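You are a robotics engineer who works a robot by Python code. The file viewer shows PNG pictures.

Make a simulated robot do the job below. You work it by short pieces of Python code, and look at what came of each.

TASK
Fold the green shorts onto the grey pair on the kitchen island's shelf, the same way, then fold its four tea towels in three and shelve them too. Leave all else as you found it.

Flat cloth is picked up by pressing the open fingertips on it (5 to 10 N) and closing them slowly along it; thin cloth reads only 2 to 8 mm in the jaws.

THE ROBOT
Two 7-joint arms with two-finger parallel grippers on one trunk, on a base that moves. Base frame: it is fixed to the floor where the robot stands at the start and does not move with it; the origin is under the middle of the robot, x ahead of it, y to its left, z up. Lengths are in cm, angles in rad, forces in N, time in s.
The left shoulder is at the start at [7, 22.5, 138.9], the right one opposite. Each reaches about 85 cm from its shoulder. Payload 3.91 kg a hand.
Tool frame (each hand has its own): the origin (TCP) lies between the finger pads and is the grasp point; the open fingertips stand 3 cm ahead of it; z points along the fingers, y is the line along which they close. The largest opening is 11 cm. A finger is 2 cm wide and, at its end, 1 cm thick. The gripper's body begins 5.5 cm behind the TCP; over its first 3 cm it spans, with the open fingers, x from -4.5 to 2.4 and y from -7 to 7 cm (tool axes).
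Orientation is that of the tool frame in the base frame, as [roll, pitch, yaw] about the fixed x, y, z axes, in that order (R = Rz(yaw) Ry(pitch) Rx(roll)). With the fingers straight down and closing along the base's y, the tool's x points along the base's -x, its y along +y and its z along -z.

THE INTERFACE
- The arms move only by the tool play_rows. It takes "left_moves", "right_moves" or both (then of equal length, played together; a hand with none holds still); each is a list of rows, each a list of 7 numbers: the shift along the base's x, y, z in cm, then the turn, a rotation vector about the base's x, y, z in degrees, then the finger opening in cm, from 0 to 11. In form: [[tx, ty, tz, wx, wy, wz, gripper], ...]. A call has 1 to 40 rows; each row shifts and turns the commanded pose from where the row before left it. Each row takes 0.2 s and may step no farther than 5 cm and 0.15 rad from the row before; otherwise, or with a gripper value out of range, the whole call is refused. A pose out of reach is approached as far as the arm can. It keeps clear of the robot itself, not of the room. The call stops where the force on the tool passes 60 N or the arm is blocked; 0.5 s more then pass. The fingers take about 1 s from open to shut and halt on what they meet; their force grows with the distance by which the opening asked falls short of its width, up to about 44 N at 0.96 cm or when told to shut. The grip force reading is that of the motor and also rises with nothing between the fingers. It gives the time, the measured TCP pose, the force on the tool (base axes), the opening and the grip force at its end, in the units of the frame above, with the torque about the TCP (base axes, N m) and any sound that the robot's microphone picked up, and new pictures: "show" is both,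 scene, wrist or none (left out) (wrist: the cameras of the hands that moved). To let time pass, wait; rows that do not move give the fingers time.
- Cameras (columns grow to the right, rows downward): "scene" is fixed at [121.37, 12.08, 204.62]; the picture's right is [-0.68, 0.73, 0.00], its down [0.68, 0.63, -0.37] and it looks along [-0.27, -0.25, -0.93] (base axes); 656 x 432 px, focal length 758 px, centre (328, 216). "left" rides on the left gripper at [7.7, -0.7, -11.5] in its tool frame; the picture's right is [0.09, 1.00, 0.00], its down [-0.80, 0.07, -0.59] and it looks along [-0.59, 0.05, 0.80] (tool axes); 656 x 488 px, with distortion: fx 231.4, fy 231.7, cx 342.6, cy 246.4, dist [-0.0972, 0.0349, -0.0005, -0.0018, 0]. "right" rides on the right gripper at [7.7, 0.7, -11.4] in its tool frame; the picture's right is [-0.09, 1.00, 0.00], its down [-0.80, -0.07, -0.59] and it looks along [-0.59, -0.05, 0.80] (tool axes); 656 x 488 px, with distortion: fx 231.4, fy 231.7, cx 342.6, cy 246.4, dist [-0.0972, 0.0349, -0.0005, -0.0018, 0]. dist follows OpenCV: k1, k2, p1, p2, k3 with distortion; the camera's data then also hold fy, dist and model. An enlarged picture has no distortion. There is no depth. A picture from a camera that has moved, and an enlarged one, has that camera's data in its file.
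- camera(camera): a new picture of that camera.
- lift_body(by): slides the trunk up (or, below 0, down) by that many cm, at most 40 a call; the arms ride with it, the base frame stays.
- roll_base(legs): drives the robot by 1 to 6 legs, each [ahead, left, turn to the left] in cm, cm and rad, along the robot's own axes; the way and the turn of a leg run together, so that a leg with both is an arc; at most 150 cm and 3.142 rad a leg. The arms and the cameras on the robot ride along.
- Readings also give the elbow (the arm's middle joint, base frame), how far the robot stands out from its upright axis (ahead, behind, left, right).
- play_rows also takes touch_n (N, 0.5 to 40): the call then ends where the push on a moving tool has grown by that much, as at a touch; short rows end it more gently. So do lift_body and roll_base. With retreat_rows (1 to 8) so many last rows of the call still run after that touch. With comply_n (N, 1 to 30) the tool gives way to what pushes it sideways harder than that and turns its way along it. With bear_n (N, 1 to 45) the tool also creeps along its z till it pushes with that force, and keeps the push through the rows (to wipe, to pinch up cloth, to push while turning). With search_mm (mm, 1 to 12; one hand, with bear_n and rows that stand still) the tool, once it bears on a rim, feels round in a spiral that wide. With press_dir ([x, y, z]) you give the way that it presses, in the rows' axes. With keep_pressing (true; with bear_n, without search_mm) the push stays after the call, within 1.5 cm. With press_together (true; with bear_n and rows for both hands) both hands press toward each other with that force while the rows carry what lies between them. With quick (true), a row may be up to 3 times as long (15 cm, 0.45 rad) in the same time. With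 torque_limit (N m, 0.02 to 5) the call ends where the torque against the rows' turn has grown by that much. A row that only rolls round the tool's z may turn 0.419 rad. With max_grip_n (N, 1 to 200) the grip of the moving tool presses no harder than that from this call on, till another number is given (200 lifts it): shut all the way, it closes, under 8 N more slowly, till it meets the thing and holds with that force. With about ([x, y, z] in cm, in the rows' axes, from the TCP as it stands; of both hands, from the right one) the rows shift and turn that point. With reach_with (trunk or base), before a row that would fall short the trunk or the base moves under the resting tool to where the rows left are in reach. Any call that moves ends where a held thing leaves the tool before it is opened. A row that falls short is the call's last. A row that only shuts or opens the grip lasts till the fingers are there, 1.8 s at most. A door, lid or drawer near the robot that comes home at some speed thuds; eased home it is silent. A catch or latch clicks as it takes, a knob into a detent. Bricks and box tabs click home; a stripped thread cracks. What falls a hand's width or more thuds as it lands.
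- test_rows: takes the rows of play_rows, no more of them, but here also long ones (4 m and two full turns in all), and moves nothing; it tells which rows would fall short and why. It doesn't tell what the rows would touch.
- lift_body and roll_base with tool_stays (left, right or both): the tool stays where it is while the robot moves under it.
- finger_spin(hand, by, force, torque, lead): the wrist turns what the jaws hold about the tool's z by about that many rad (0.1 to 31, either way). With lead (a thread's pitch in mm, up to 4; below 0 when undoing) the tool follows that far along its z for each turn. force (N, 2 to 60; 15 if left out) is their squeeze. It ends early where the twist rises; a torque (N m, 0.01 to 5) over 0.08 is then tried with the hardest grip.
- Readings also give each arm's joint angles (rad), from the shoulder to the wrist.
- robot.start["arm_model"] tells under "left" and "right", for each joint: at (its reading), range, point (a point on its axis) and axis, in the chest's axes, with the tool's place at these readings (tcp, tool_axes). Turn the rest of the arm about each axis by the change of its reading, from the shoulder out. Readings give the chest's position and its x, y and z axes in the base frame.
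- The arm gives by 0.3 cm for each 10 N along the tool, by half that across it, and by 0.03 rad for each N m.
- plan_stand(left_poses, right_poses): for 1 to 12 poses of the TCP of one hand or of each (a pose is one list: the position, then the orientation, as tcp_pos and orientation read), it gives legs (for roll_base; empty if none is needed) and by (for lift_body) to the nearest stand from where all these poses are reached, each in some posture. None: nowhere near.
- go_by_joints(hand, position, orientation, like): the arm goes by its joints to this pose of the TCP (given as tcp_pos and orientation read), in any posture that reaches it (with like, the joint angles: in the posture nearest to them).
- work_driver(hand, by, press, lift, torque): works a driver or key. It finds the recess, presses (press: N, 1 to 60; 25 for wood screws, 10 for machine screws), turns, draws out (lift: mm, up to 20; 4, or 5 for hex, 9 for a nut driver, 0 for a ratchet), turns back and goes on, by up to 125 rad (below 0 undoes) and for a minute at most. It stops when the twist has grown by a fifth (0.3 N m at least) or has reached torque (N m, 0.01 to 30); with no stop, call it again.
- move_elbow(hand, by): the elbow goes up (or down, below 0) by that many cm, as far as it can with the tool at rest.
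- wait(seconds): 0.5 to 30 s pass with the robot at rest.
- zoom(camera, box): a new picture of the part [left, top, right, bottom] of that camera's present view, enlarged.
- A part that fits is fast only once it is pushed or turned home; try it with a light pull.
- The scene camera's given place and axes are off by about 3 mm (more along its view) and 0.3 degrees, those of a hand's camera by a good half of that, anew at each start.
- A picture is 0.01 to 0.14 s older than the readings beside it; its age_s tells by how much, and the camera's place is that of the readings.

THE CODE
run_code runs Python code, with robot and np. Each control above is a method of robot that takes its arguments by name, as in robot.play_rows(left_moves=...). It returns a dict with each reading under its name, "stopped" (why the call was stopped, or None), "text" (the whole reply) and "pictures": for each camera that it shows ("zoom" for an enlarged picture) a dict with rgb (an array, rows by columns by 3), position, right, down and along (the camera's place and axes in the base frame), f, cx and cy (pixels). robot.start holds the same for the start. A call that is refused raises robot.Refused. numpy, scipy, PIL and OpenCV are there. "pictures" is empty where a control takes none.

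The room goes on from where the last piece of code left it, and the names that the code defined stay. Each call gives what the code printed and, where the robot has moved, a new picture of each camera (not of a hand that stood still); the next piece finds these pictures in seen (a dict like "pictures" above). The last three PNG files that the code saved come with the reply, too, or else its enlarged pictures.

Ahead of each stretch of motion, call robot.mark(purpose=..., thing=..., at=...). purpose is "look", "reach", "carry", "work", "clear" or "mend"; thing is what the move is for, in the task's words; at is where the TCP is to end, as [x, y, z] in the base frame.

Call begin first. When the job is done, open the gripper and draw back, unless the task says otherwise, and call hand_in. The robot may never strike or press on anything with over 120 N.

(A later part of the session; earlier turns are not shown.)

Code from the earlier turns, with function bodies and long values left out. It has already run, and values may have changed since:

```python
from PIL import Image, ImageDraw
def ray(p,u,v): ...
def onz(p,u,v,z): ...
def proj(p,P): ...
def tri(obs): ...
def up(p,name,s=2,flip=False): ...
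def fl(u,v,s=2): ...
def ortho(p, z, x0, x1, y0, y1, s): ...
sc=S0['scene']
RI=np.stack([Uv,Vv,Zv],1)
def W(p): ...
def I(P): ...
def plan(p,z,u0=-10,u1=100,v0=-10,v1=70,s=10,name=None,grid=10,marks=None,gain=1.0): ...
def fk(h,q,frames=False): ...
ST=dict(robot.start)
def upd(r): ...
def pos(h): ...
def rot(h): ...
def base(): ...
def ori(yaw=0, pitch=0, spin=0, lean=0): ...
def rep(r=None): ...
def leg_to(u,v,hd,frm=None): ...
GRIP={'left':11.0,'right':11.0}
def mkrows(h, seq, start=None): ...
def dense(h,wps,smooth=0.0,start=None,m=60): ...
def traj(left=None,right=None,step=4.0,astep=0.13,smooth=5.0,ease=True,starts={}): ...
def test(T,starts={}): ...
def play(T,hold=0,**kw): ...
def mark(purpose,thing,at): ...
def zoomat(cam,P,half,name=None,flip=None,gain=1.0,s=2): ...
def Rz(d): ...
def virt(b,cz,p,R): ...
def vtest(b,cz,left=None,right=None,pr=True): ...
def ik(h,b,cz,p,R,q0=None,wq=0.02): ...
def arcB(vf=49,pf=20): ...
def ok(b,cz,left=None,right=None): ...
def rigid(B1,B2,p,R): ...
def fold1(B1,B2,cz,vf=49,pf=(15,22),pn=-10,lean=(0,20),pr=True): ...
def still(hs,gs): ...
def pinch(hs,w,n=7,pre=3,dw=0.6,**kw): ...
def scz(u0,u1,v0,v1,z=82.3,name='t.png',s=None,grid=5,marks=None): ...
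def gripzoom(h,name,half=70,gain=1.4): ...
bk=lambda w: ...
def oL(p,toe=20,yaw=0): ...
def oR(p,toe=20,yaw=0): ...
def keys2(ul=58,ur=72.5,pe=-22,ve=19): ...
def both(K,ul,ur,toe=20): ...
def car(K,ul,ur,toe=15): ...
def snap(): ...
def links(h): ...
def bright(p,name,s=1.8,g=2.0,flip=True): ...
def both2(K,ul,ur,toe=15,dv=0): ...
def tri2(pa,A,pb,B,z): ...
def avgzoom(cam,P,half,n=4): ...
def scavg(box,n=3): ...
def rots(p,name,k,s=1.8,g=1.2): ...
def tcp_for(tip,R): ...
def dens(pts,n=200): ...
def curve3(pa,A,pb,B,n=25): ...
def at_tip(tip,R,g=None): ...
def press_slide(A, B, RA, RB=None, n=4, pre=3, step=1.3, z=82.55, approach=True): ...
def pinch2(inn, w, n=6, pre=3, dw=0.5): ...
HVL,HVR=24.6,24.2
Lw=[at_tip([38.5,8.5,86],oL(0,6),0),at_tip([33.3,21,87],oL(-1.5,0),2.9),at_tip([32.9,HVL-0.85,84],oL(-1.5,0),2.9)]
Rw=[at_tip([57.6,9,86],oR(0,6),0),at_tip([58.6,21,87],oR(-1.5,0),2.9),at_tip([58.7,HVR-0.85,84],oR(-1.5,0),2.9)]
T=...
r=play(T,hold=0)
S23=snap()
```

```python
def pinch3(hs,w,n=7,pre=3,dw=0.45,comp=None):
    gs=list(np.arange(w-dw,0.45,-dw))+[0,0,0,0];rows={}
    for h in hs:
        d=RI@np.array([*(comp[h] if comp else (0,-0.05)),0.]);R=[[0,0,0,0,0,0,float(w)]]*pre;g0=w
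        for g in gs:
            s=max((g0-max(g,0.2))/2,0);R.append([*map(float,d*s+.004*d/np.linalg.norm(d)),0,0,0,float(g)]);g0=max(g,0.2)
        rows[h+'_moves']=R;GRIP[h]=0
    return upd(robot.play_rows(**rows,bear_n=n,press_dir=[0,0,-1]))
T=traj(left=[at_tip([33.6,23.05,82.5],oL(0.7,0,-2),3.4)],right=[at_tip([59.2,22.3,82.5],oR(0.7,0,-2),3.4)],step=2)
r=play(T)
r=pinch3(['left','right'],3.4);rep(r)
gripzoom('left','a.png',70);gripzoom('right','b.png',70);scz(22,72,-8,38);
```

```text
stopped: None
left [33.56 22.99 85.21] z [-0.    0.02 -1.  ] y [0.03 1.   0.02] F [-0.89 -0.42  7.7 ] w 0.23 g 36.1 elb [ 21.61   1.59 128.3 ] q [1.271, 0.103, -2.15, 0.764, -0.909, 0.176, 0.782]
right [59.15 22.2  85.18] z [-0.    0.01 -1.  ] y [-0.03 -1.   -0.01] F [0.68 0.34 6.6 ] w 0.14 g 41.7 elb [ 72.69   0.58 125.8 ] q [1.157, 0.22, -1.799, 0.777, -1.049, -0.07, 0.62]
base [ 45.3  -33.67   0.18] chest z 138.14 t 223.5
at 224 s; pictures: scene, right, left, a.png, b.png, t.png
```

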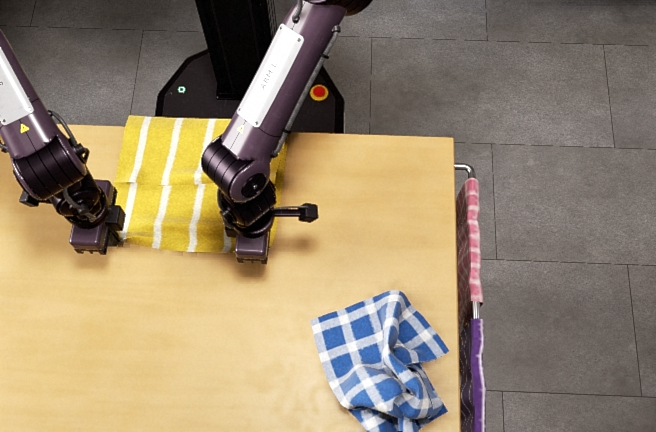

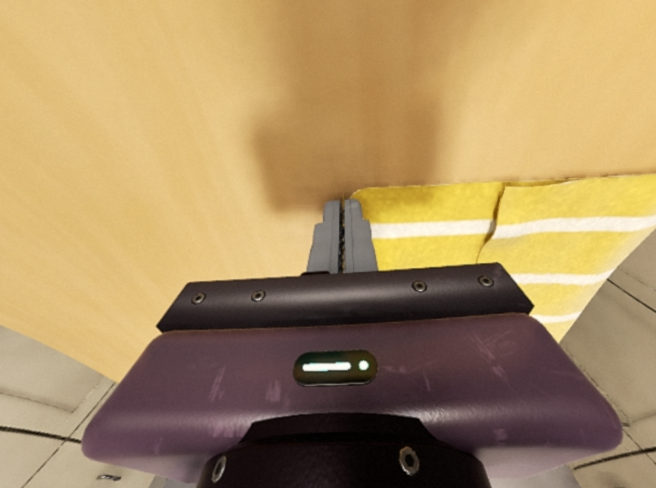

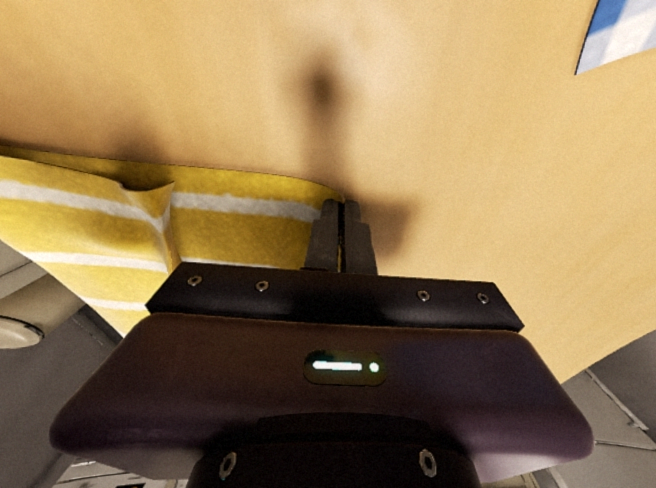

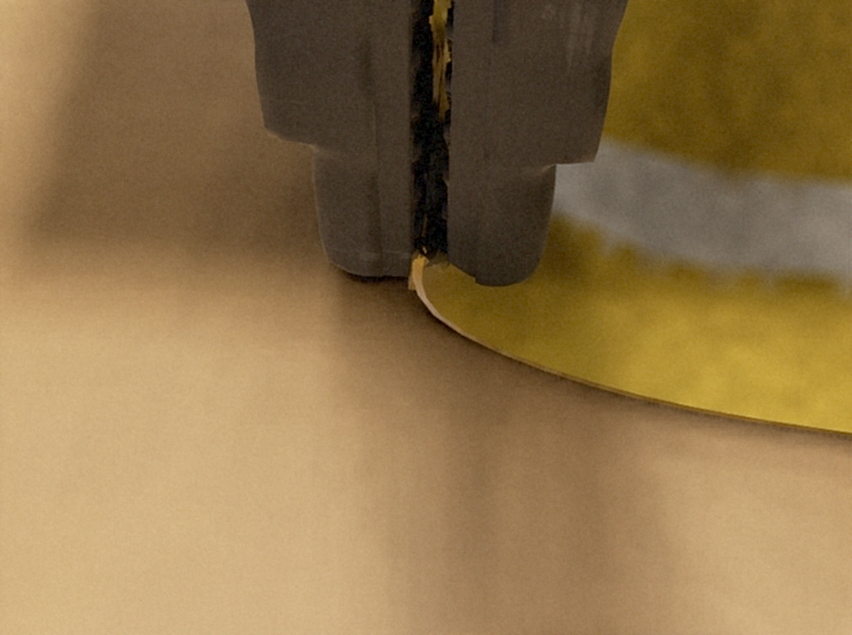

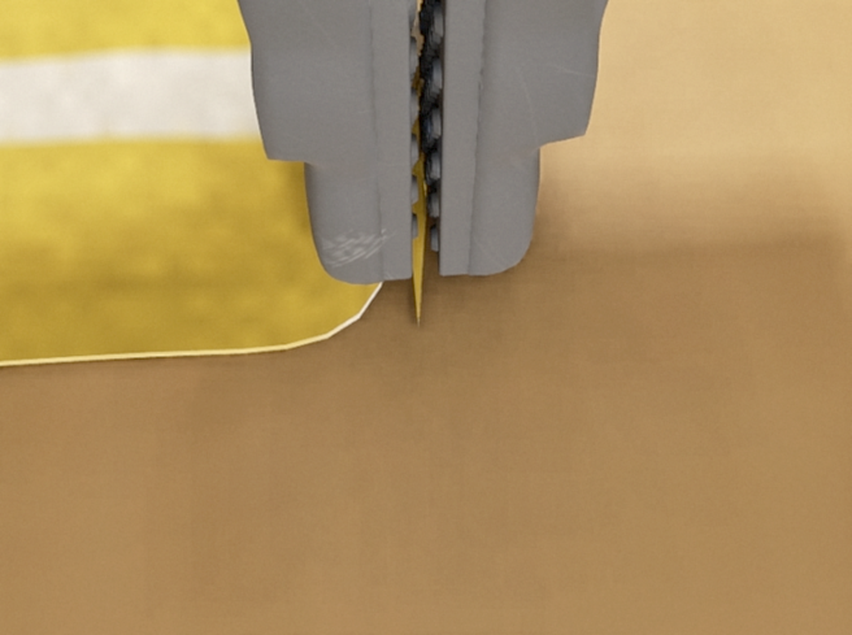

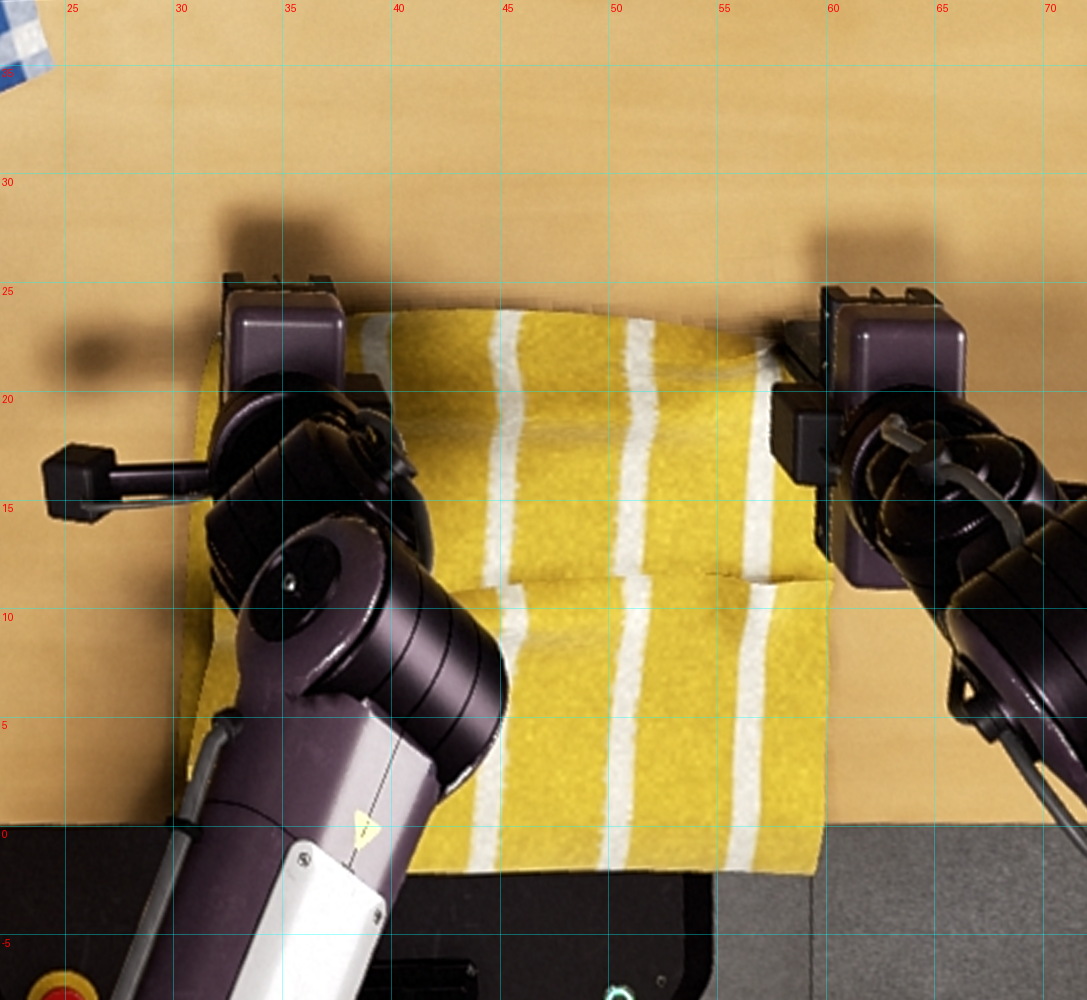

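```python
Lw=[at_tip([33.4,20,87.3],oL(10,2,-2)),at_tip([33,11.5,90.5],oL(25,4,-2)),at_tip([32.7,4,87.8],oL(45,6,-2)),at_tip([32.6,0.3,83.7],oL(55,6,-2))]
Rw=[at_tip([59.1,19.3,87.2],oR(10,2,-2)),at_tip([58.7,11,90],oR(25,4,-2)),at_tip([58.4,3.8,87.5],oR(45,6,-2)),at_tip([58.3,0,83.7],oR(55,6,-2))]
T=traj(left=Lw,right=Rw,step=2.4,smooth=4);r=test(T)
if 'every' in r['text']:
    mark('work','yellow tea towel: fold the last third',Rw[-1][0])
    r=play(T);rep(r)
    gripzoom('left','a.png',130);gripzoom('right','b.png',130);scz(22,72,-10,28)
```

```text
TEST every row is in reach
stopped: None
left [32.25 -2.28 85.22] z [ 0.14  0.81 -0.57] y [0.03 0.58 0.82] F [-2.17 -3.01 -0.3 ] w 0.23 g 36.2 elb [  8.67 -10.64 117.3 ] q [0.723, 0.541, -2.506, 1.684, 1.415, -0.878, -0.504]
right [58.62 -2.64 85.08] z [-0.07  0.82 -0.57] y [-0.02 -0.58 -0.82] F [-0.96 -1.28  0.1 ] w 0.14 g 41.4 elb [ 82.87 -13.37 115.4 ] q [0.574, 0.56, -2.321, 1.66, 1.452, -0.86, -0.613]
base [ 45.3  -33.67   0.18] chest z 138.11 t 227.5
at 228 s; pictures: scene, right, left, a.png, b.png, t.png
```

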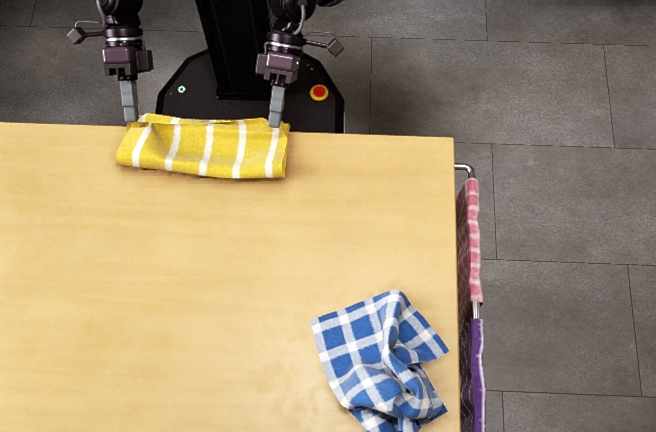

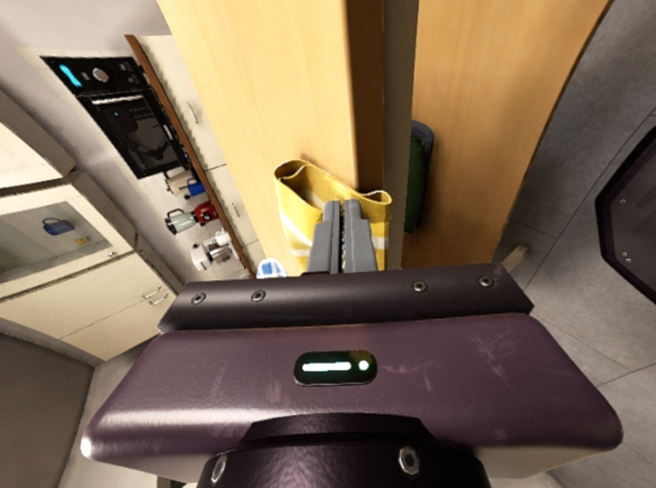

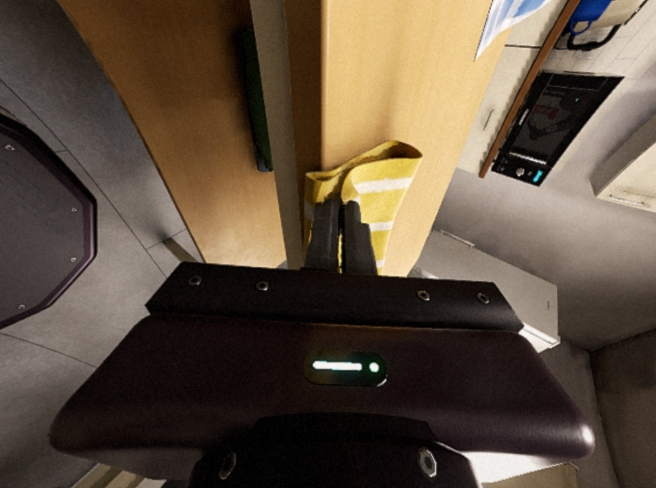

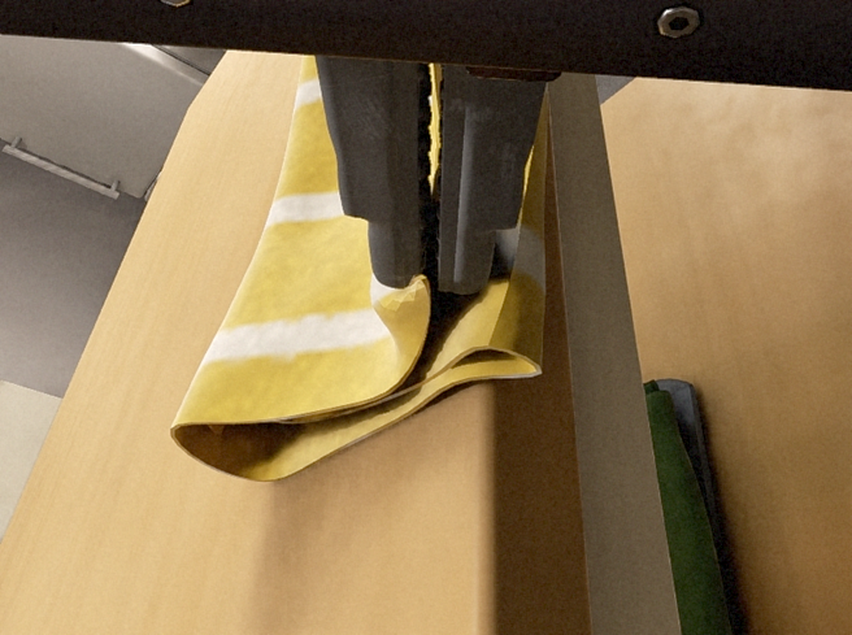

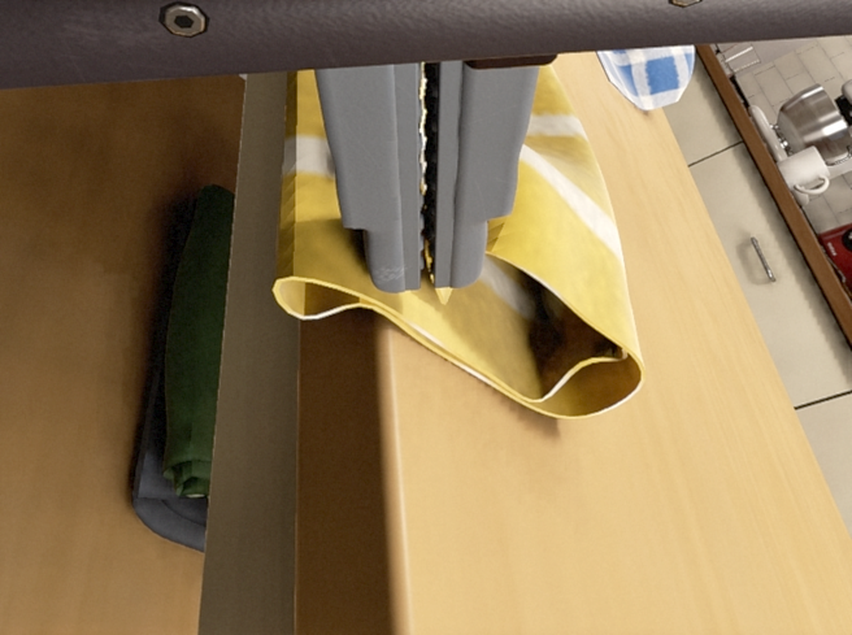

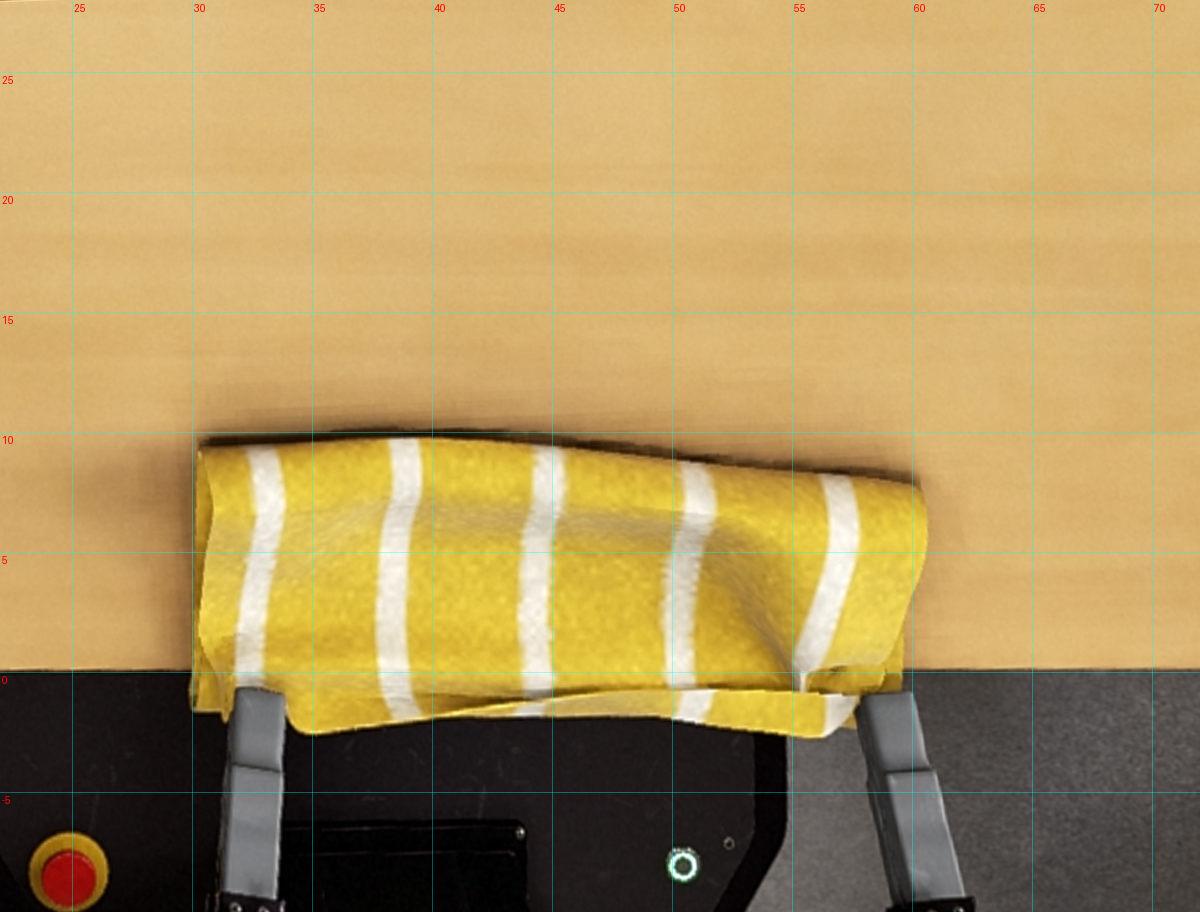

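```python
mark('clear','yellow tea towel',[32,-20,85])
Lw=[(pos('left')+[0,-.3,.5],None,1.6),(pos('left')+[0,-1.6,.3],None,3)]
Rw=[(pos('right')+[0,-.3,.5],None,1.6),(pos('right')+[0,-1.6,.3],None,3)]
T=traj(left=Lw,right=Rw,step=.7,smooth=0,ease=False);r=play(T,hold=1)
r=upd(robot.roll_base(legs=[leg_to(45.3,-47,0)]));rep(r)
S24=snap()
scz(22,72,-10,20)
za=zoomat('left',[36,2,82],70,'a.png',flip=False,s=1.5);zb=zoomat('right',[55,2,82],70,'b.png',flip=False,s=1.5)
```

```text
stopped: None
left [ 32.44 -17.16  85.5 ] z [ 0.14  0.81 -0.57] y [0.03 0.57 0.82] F [-2.59 -2.26  0.3 ] w 3.04 g 0.0 elb [  7.9  -26.01 116.5 ] q [0.632, 0.581, -2.423, 1.698, 1.445, -0.808, -0.599]
right [ 58.64 -17.56  85.38] z [-0.07  0.82 -0.57] y [-0.02 -0.57 -0.82] F [-0.48  0.67 -0.3 ] w 3.05 g 0.0 elb [ 83.71 -29.48 114.6 ] q [0.463, 0.595, -2.21, 1.677, 1.461, -0.777, -0.702]
base [ 45.75 -46.78   0.01] chest z 138.18 t 231.2
at 231 s; pictures: scene, right, left, t.png, a.png, b.png
```

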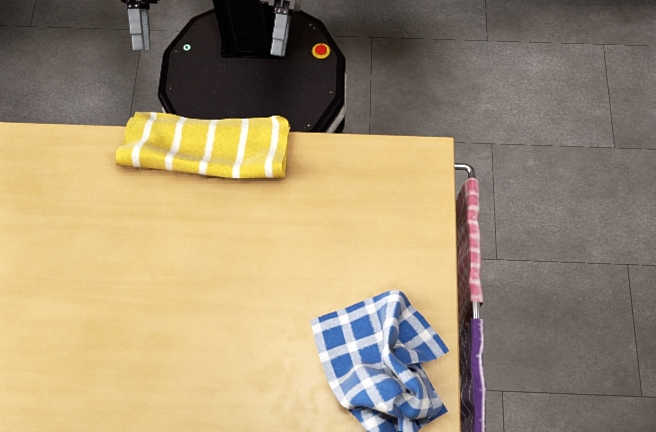

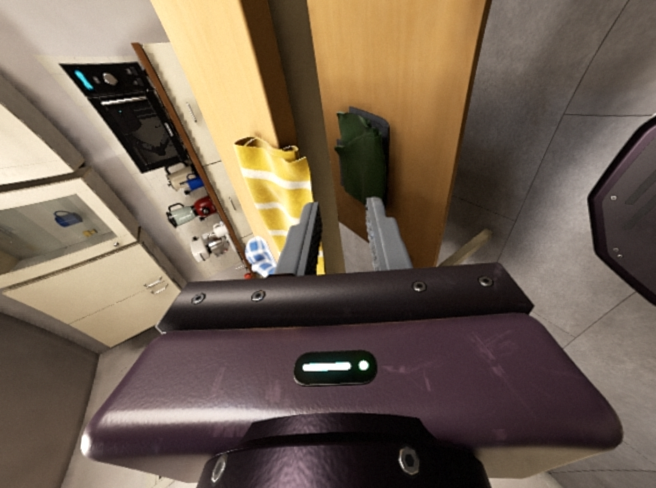

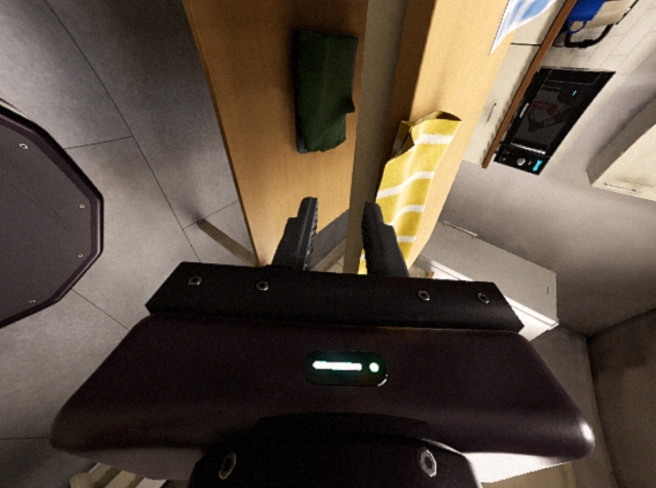

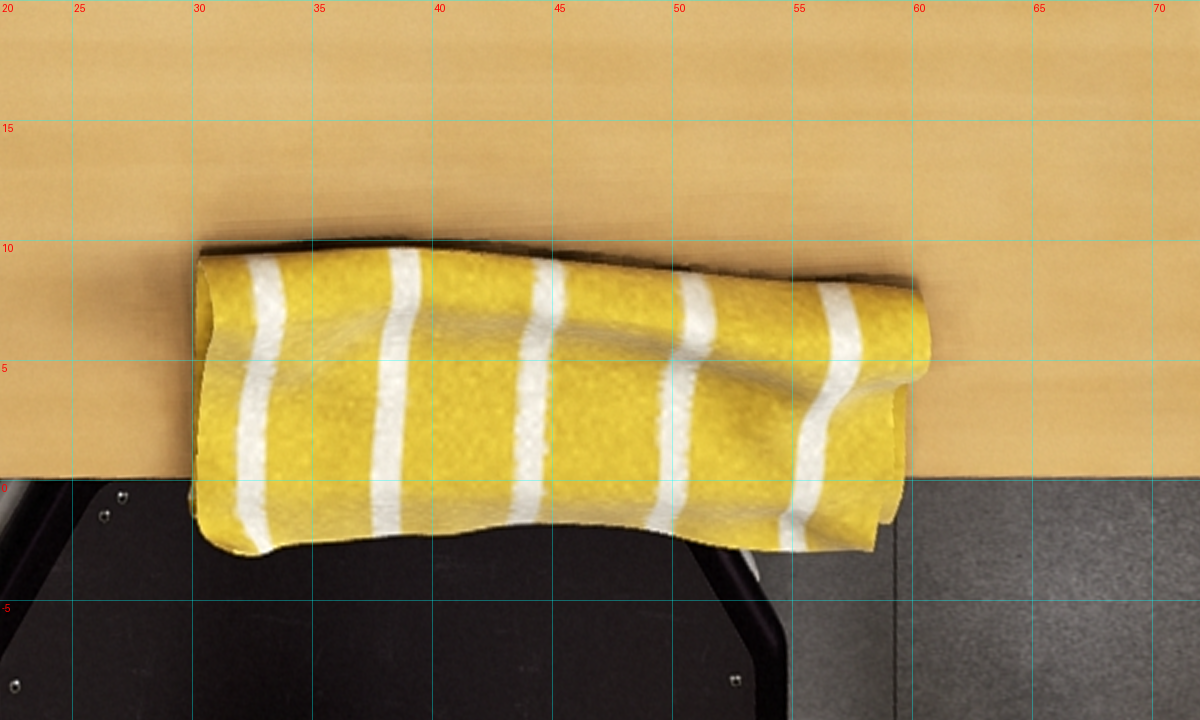

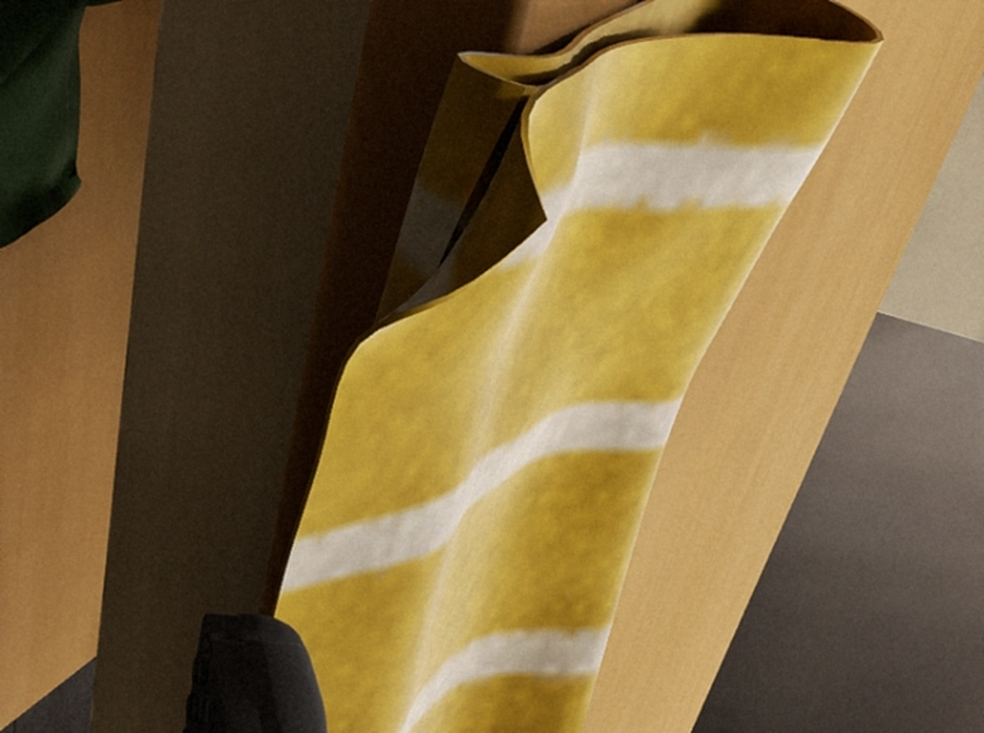

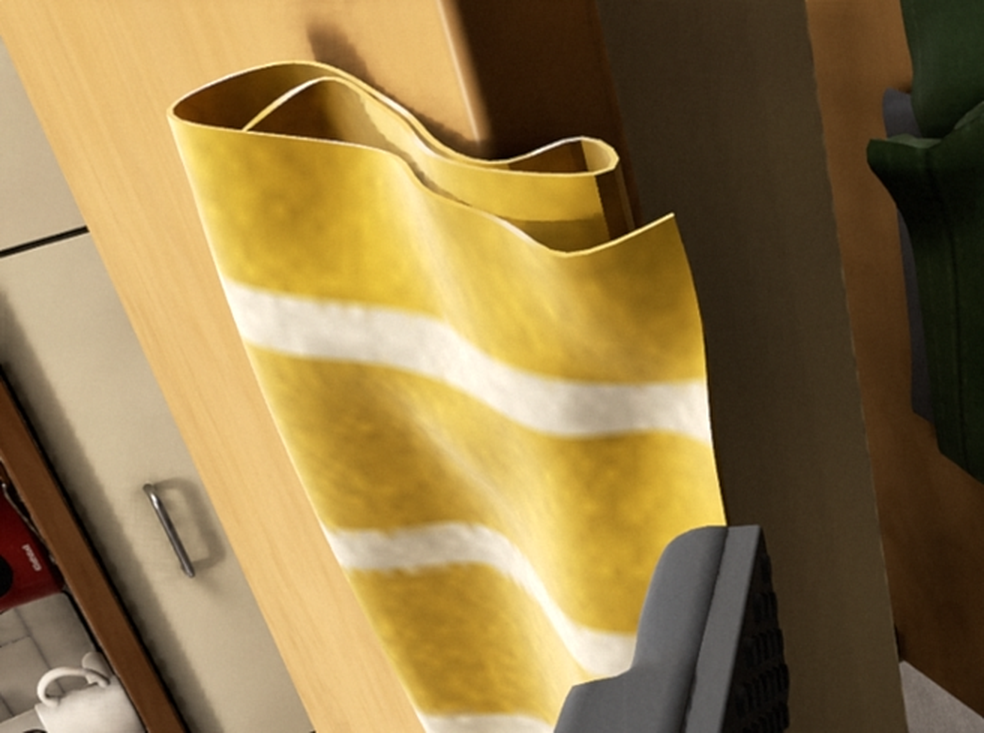

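```python
def tri_s(P,p,u,v,z=82.3):
    X,e=tri([(sc,*proj(sc,W([*P,z]))[0]),(p,u,v)]);return I(X),e
print('fold L',tri_s((29.9,-1.4),za,460/1.5,54/1.5))
print('fold R',tri_s((59.1,-1.75),zb,617/1.5,160/1.5))
print('B corner R',tri_s((58.4,-2.95),zb,673/1.5,214/1.5))
print('B stripe R',tri_s((55,-2.95),zb,708/1.5,410/1.5))
print('B stripe2 L',tri_s((38,-2.3),za,288/1.5,567/1.5))
print('far R',tri_s((60.3,7.8),zb,170/1.5,112/1.5))
print('far L',tri_s((30.4,9),za,880/1.5,40/1.5))
for cz in (138,120,110):
  for p in (105,120):
    K=[at_tip([36,-6,78],oL(p,5),4),at_tip([36,-1.5,81],oL(p,5),4)];K2=[at_tip([55,-6,78],oR(p,5),4),at_tip([55,-1.5,81],oR(p,5),4)]
    print(p,end=' ');vtest(base(),cz,K,K2)
```

```text
fold L (array([29.79, -1.72, 81.62]), [0.17, 0.17])
fold R (array([59.68, -2.64, 80.64]), [0.05, 0.05])
B corner R (array([59.03, -3.95, 80.47]), [0.06, 0.06])
B stripe R (array([55.63, -3.87, 80.55]), [0.14, 0.14])
B stripe2 L (array([38.13, -2.99, 80.97]), [0.08, 0.08])
far R (array([59.54,  9.03, 84.9 ]), [0.09, 0.09])
far L (array([30.54, 10.23, 85.19]), [0.38, 0.38])
105 [ 45.75 -46.78   0.01] 138 left hand would fall short: row 1, 2 (row 1: the arm would meet the robot's body; short by 1.3 cm and 0.105 rad; another posture of the arm reaches the last pose; with reach_with the robot looks for a place from which the rows are in reach)
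right hand would fall short: row 1, 2 (row 1: the arm would meet the robot's body; short by 1.2 cm and 0.087 rad; another posture of the arm reaches the last pose; with reach_with the robot looks for a place from which the rows are in reach)
120 [ 45.75 -46.78   0.01] 138 left hand would fall short: row 1, 2 (row 1: the arm is stretched; short by 2.9 cm and 0.262 rad; the last pose is in reach with the trunk moved by -15.0 cm; with reach_with the robot looks for a place from which the rows are in reach)
right hand would fall short: row 1, 2 (row 1: the arm is stretched; short by 3.0 cm and 0.262 rad; the last pose is in reach with the trunk moved by -15.0 cm; with reach_with the robot looks for a place from which the rows are in reach)
105 [ 45.75 -46.78   0.01] 120 every row is in reach
120 [ 45.75 -46.78   0.01] 120 every row is in reach
105 [ 45.75 -46.78   0.01] 110 every row is in reach
120 [ 45.75 -46.78   0.01] 110 every row is in reach
at 231 s; pictures: scene
```

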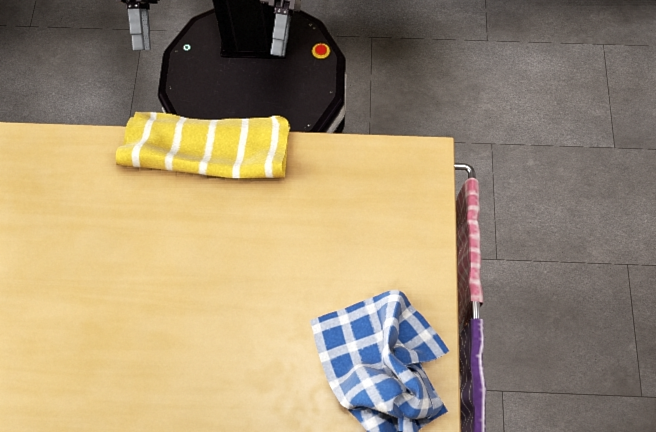

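```python
GP=112;UL,UR=34.5,55.8;DZ=ST['chest position'][2]-120
pre=lambda u,o:(tcp_for([u,-7,81.8+DZ],o),o,4.5)
T=traj(left=[pre(UL,oL(GP,5))],right=[pre(UR,oR(GP,5))],step=4);r=test(T)
if 'every' in r['text']:
    mark('reach','yellow tea towel: the folded edge',tcp_for([UL,-1,81.6],oL(GP,5)))
    r=play(T);rep(r)
    r=upd(robot.lift_body(by=-DZ));rep(r)
    T=traj(left=[at_tip([UL,-1.7,81.75],oL(GP,5),4.5)],right=[at_tip([UR,-1.7,81.6],oR(GP,5),4.5)],step=2);r=test(T)
    if 'every' in r['text']:
        r=play(T);rep(r);gripzoom('left','a.png',90);gripzoom('right','b.png',90)
```

```text
TEST every row is in reach
stopped: None
left [34.24 -9.73 98.83] z [0.09 0.92 0.37] y [-0.   -0.37  0.93] F [-4.25 -4.52 -2.7 ] w 4.43 g 0.0 elb [ 13.12 -41.91 110.  ] q [-0.093, 0.408, -1.244, 1.377, 1.461, 0.503, -0.935]
right [56.01 -9.76 98.87] z [-0.08  0.92  0.37] y [ 0.    0.37 -0.93] F [ 0.38  0.6  -1.7 ] w 4.55 g 0.2 elb [ 77.52 -41.81 109.6 ] q [-0.087, 0.374, -1.257, 1.36, 1.466, 0.503, -0.96]
base [ 45.75 -46.78   0.01] chest z 138.16 t 233.8
stopped: None
left [34.22 -9.78 80.75] z [0.09 0.92 0.37] y [-0.   -0.37  0.93] F [-3.18 -4.65 -1.4 ] w 4.43 g 0.0 elb [ 13.06 -41.99  91.8 ] q [-0.094, 0.412, -1.246, 1.386, 1.459, 0.501, -0.941]
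right [56.01 -9.76 80.75] z [-0.08  0.92  0.37] y [ 0.    0.37 -0.93] F [1.26 0.24 1.1 ] w 4.55 g 0.1 elb [ 77.52 -41.81  91.4 ] q [-0.087, 0.375, -1.255, 1.365, 1.464, 0.501, -0.962]
base [ 45.75 -46.78   0.01] chest z 119.95 t 236.5
TEST every row is in reach
stopped: None
left [34.29 -4.43 80.55] z [0.09 0.92 0.37] y [ 0.   -0.37  0.93] F [-3.73 -4.83 -3.  ] w 4.43 g 0.1 elb [ 14.9  -41.99  91.2 ] q [-0.103, 0.34, -1.026, 1.353, 1.225, 0.574, -1.004]
right [56.08 -4.46 80.43] z [-0.09  0.92  0.37] y [-0.    0.37 -0.93] F [0.38 0.6  0.7 ] w 4.55 g 0.1 elb [ 75.88 -41.73  90.9 ] q [-0.098, 0.312, -1.035, 1.333, 1.227, 0.581, -1.011]
base [ 45.75 -46.78   0.01] chest z 119.95 t 238.2
at 238 s; pictures: scene, right, left, a.png, b.png
```

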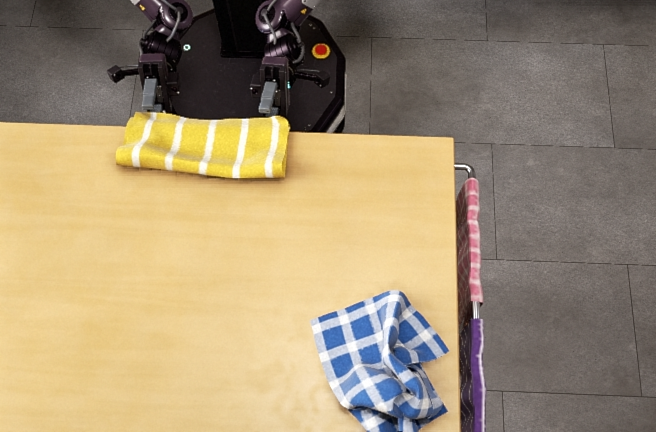

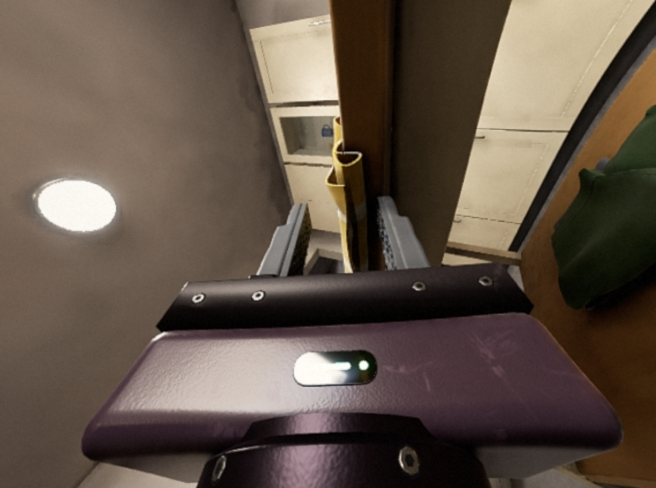

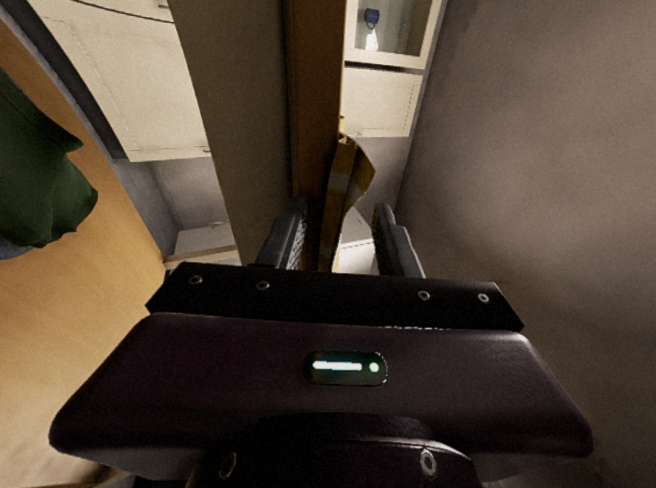

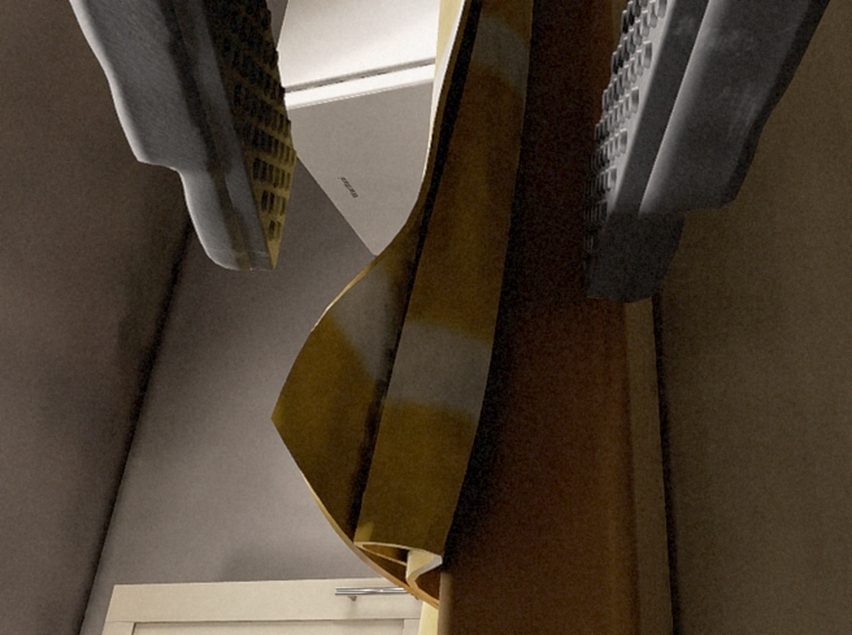

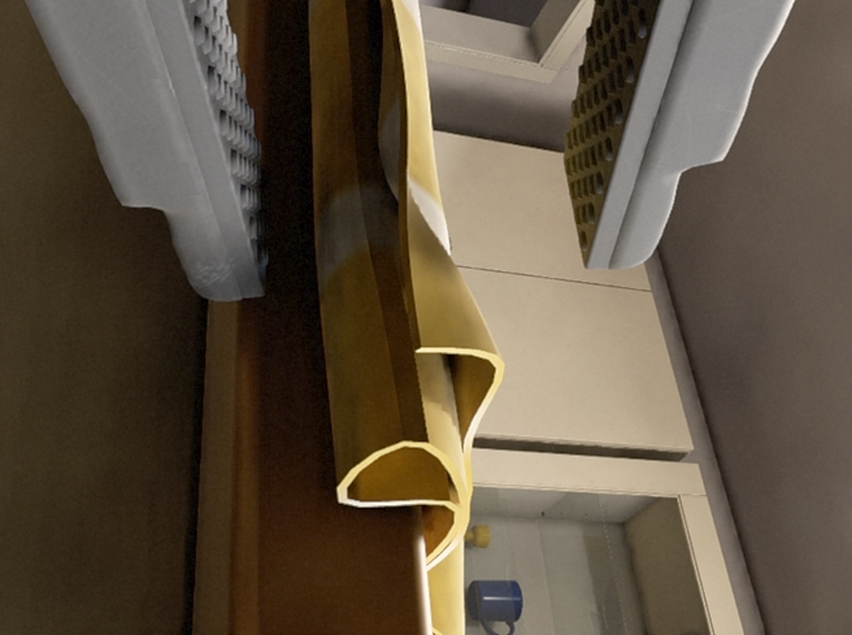

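```python
import inspect
print(base(),pos('left'),pos('right'),ST['chest position'],GRIP)
print(links('left').round(1),links('right').round(1))
S=snap()
for k in S: Image.fromarray(S[k]['rgb']).save(k+'.png')
```

```text
[ 45.75 -46.78   0.01] [34.29 -4.43 80.55] [56.08 -4.46 80.43] [52.85, -79.97, 119.95] {'left': 4.5, 'right': 4.5}
[[ 23.2 -40.2 120. ]
 [ 14.8 -42.1  91.1]
 [ 34.2 -29.5  74.3]
 [ 32.6 -22.2  73.6]
 [ 34.2  -4.7  80.7]] [[ 68.2 -40.2 120. ]
 [ 75.8 -41.9  91. ]
 [ 56.2 -29.6  74.3]
 [ 57.7 -22.3  73.4]
 [ 56.   -4.8  80.6]]
at 238 s; pictures: left.png, right.png, scene.png
```

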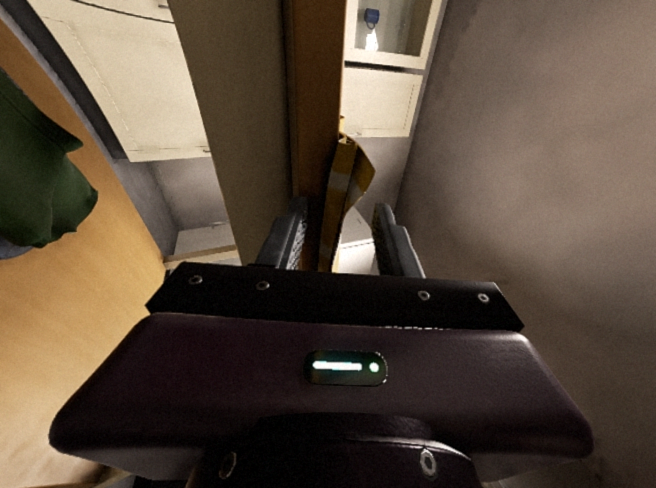

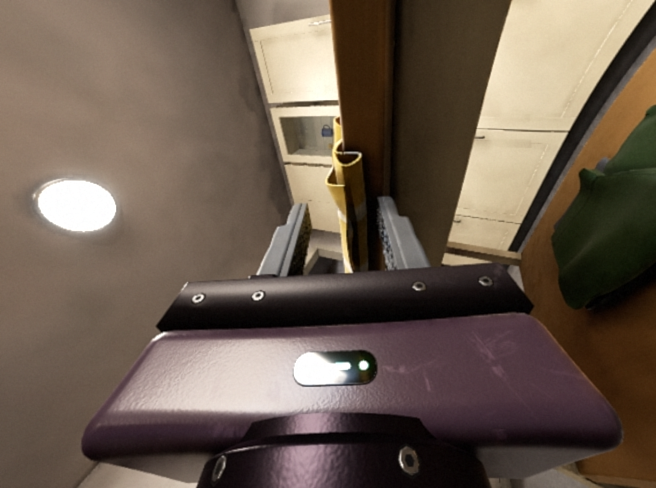

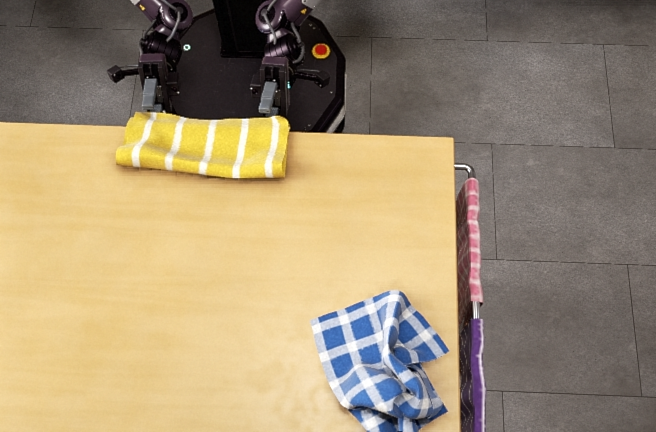

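```python
RL,RR_=oL(112,5),oR(112,5)
mark('reach','yellow tea towel',tcp_for([34.5,-0.95,81.6],RL))
def close_edge(tl,tr,RL,RR_,gs=(3.5,2.5,1.5,0.6,0,0,0,0),fr=(0.1,0.3,0.55,0.8,0.94,0.98,0.99,1.0)):
    T={}
    for h,t,R in(('left',tl,RL),('right',tr,RR_)):
        p0=pos(h);p1=tcp_for(t,R)
        T[h]=[(p0+(p1-p0)*f,R,g) for f,g in zip(fr,gs)]
    return play(T)
r=close_edge([34.5,-0.95,81.7],[55.8,-0.95,81.6],RL,RR_);rep(r)
gripzoom('left','a.png');gripzoom('right','b.png');scz(22,68,-10,18)
```

```text
stopped: None
left [34.18 -3.89 80.61] z [0.09 0.92 0.38] y [ 0.   -0.38  0.92] F [-3.84 -9.74 -1.2 ] w 0.29 g 40.8 elb [ 15.15 -41.54  91.1 ] q [-0.091, 0.332, -1.016, 1.332, 1.22, 0.583, -0.991]
right [56.07 -3.79 80.56] z [-0.09  0.92  0.38] y [ 0.01  0.38 -0.92] F [ 1.27 -1.74  1.7 ] w 0.28 g 44.1 elb [ 75.56 -41.33  90.8 ] q [-0.082, 0.302, -1.028, 1.316, 1.222, 0.579, -1.018]
base [ 45.74 -46.79   0.01] chest z 119.96 t 239.9
at 240 s; pictures: scene, right, left, a.png, b.png, t.png
```

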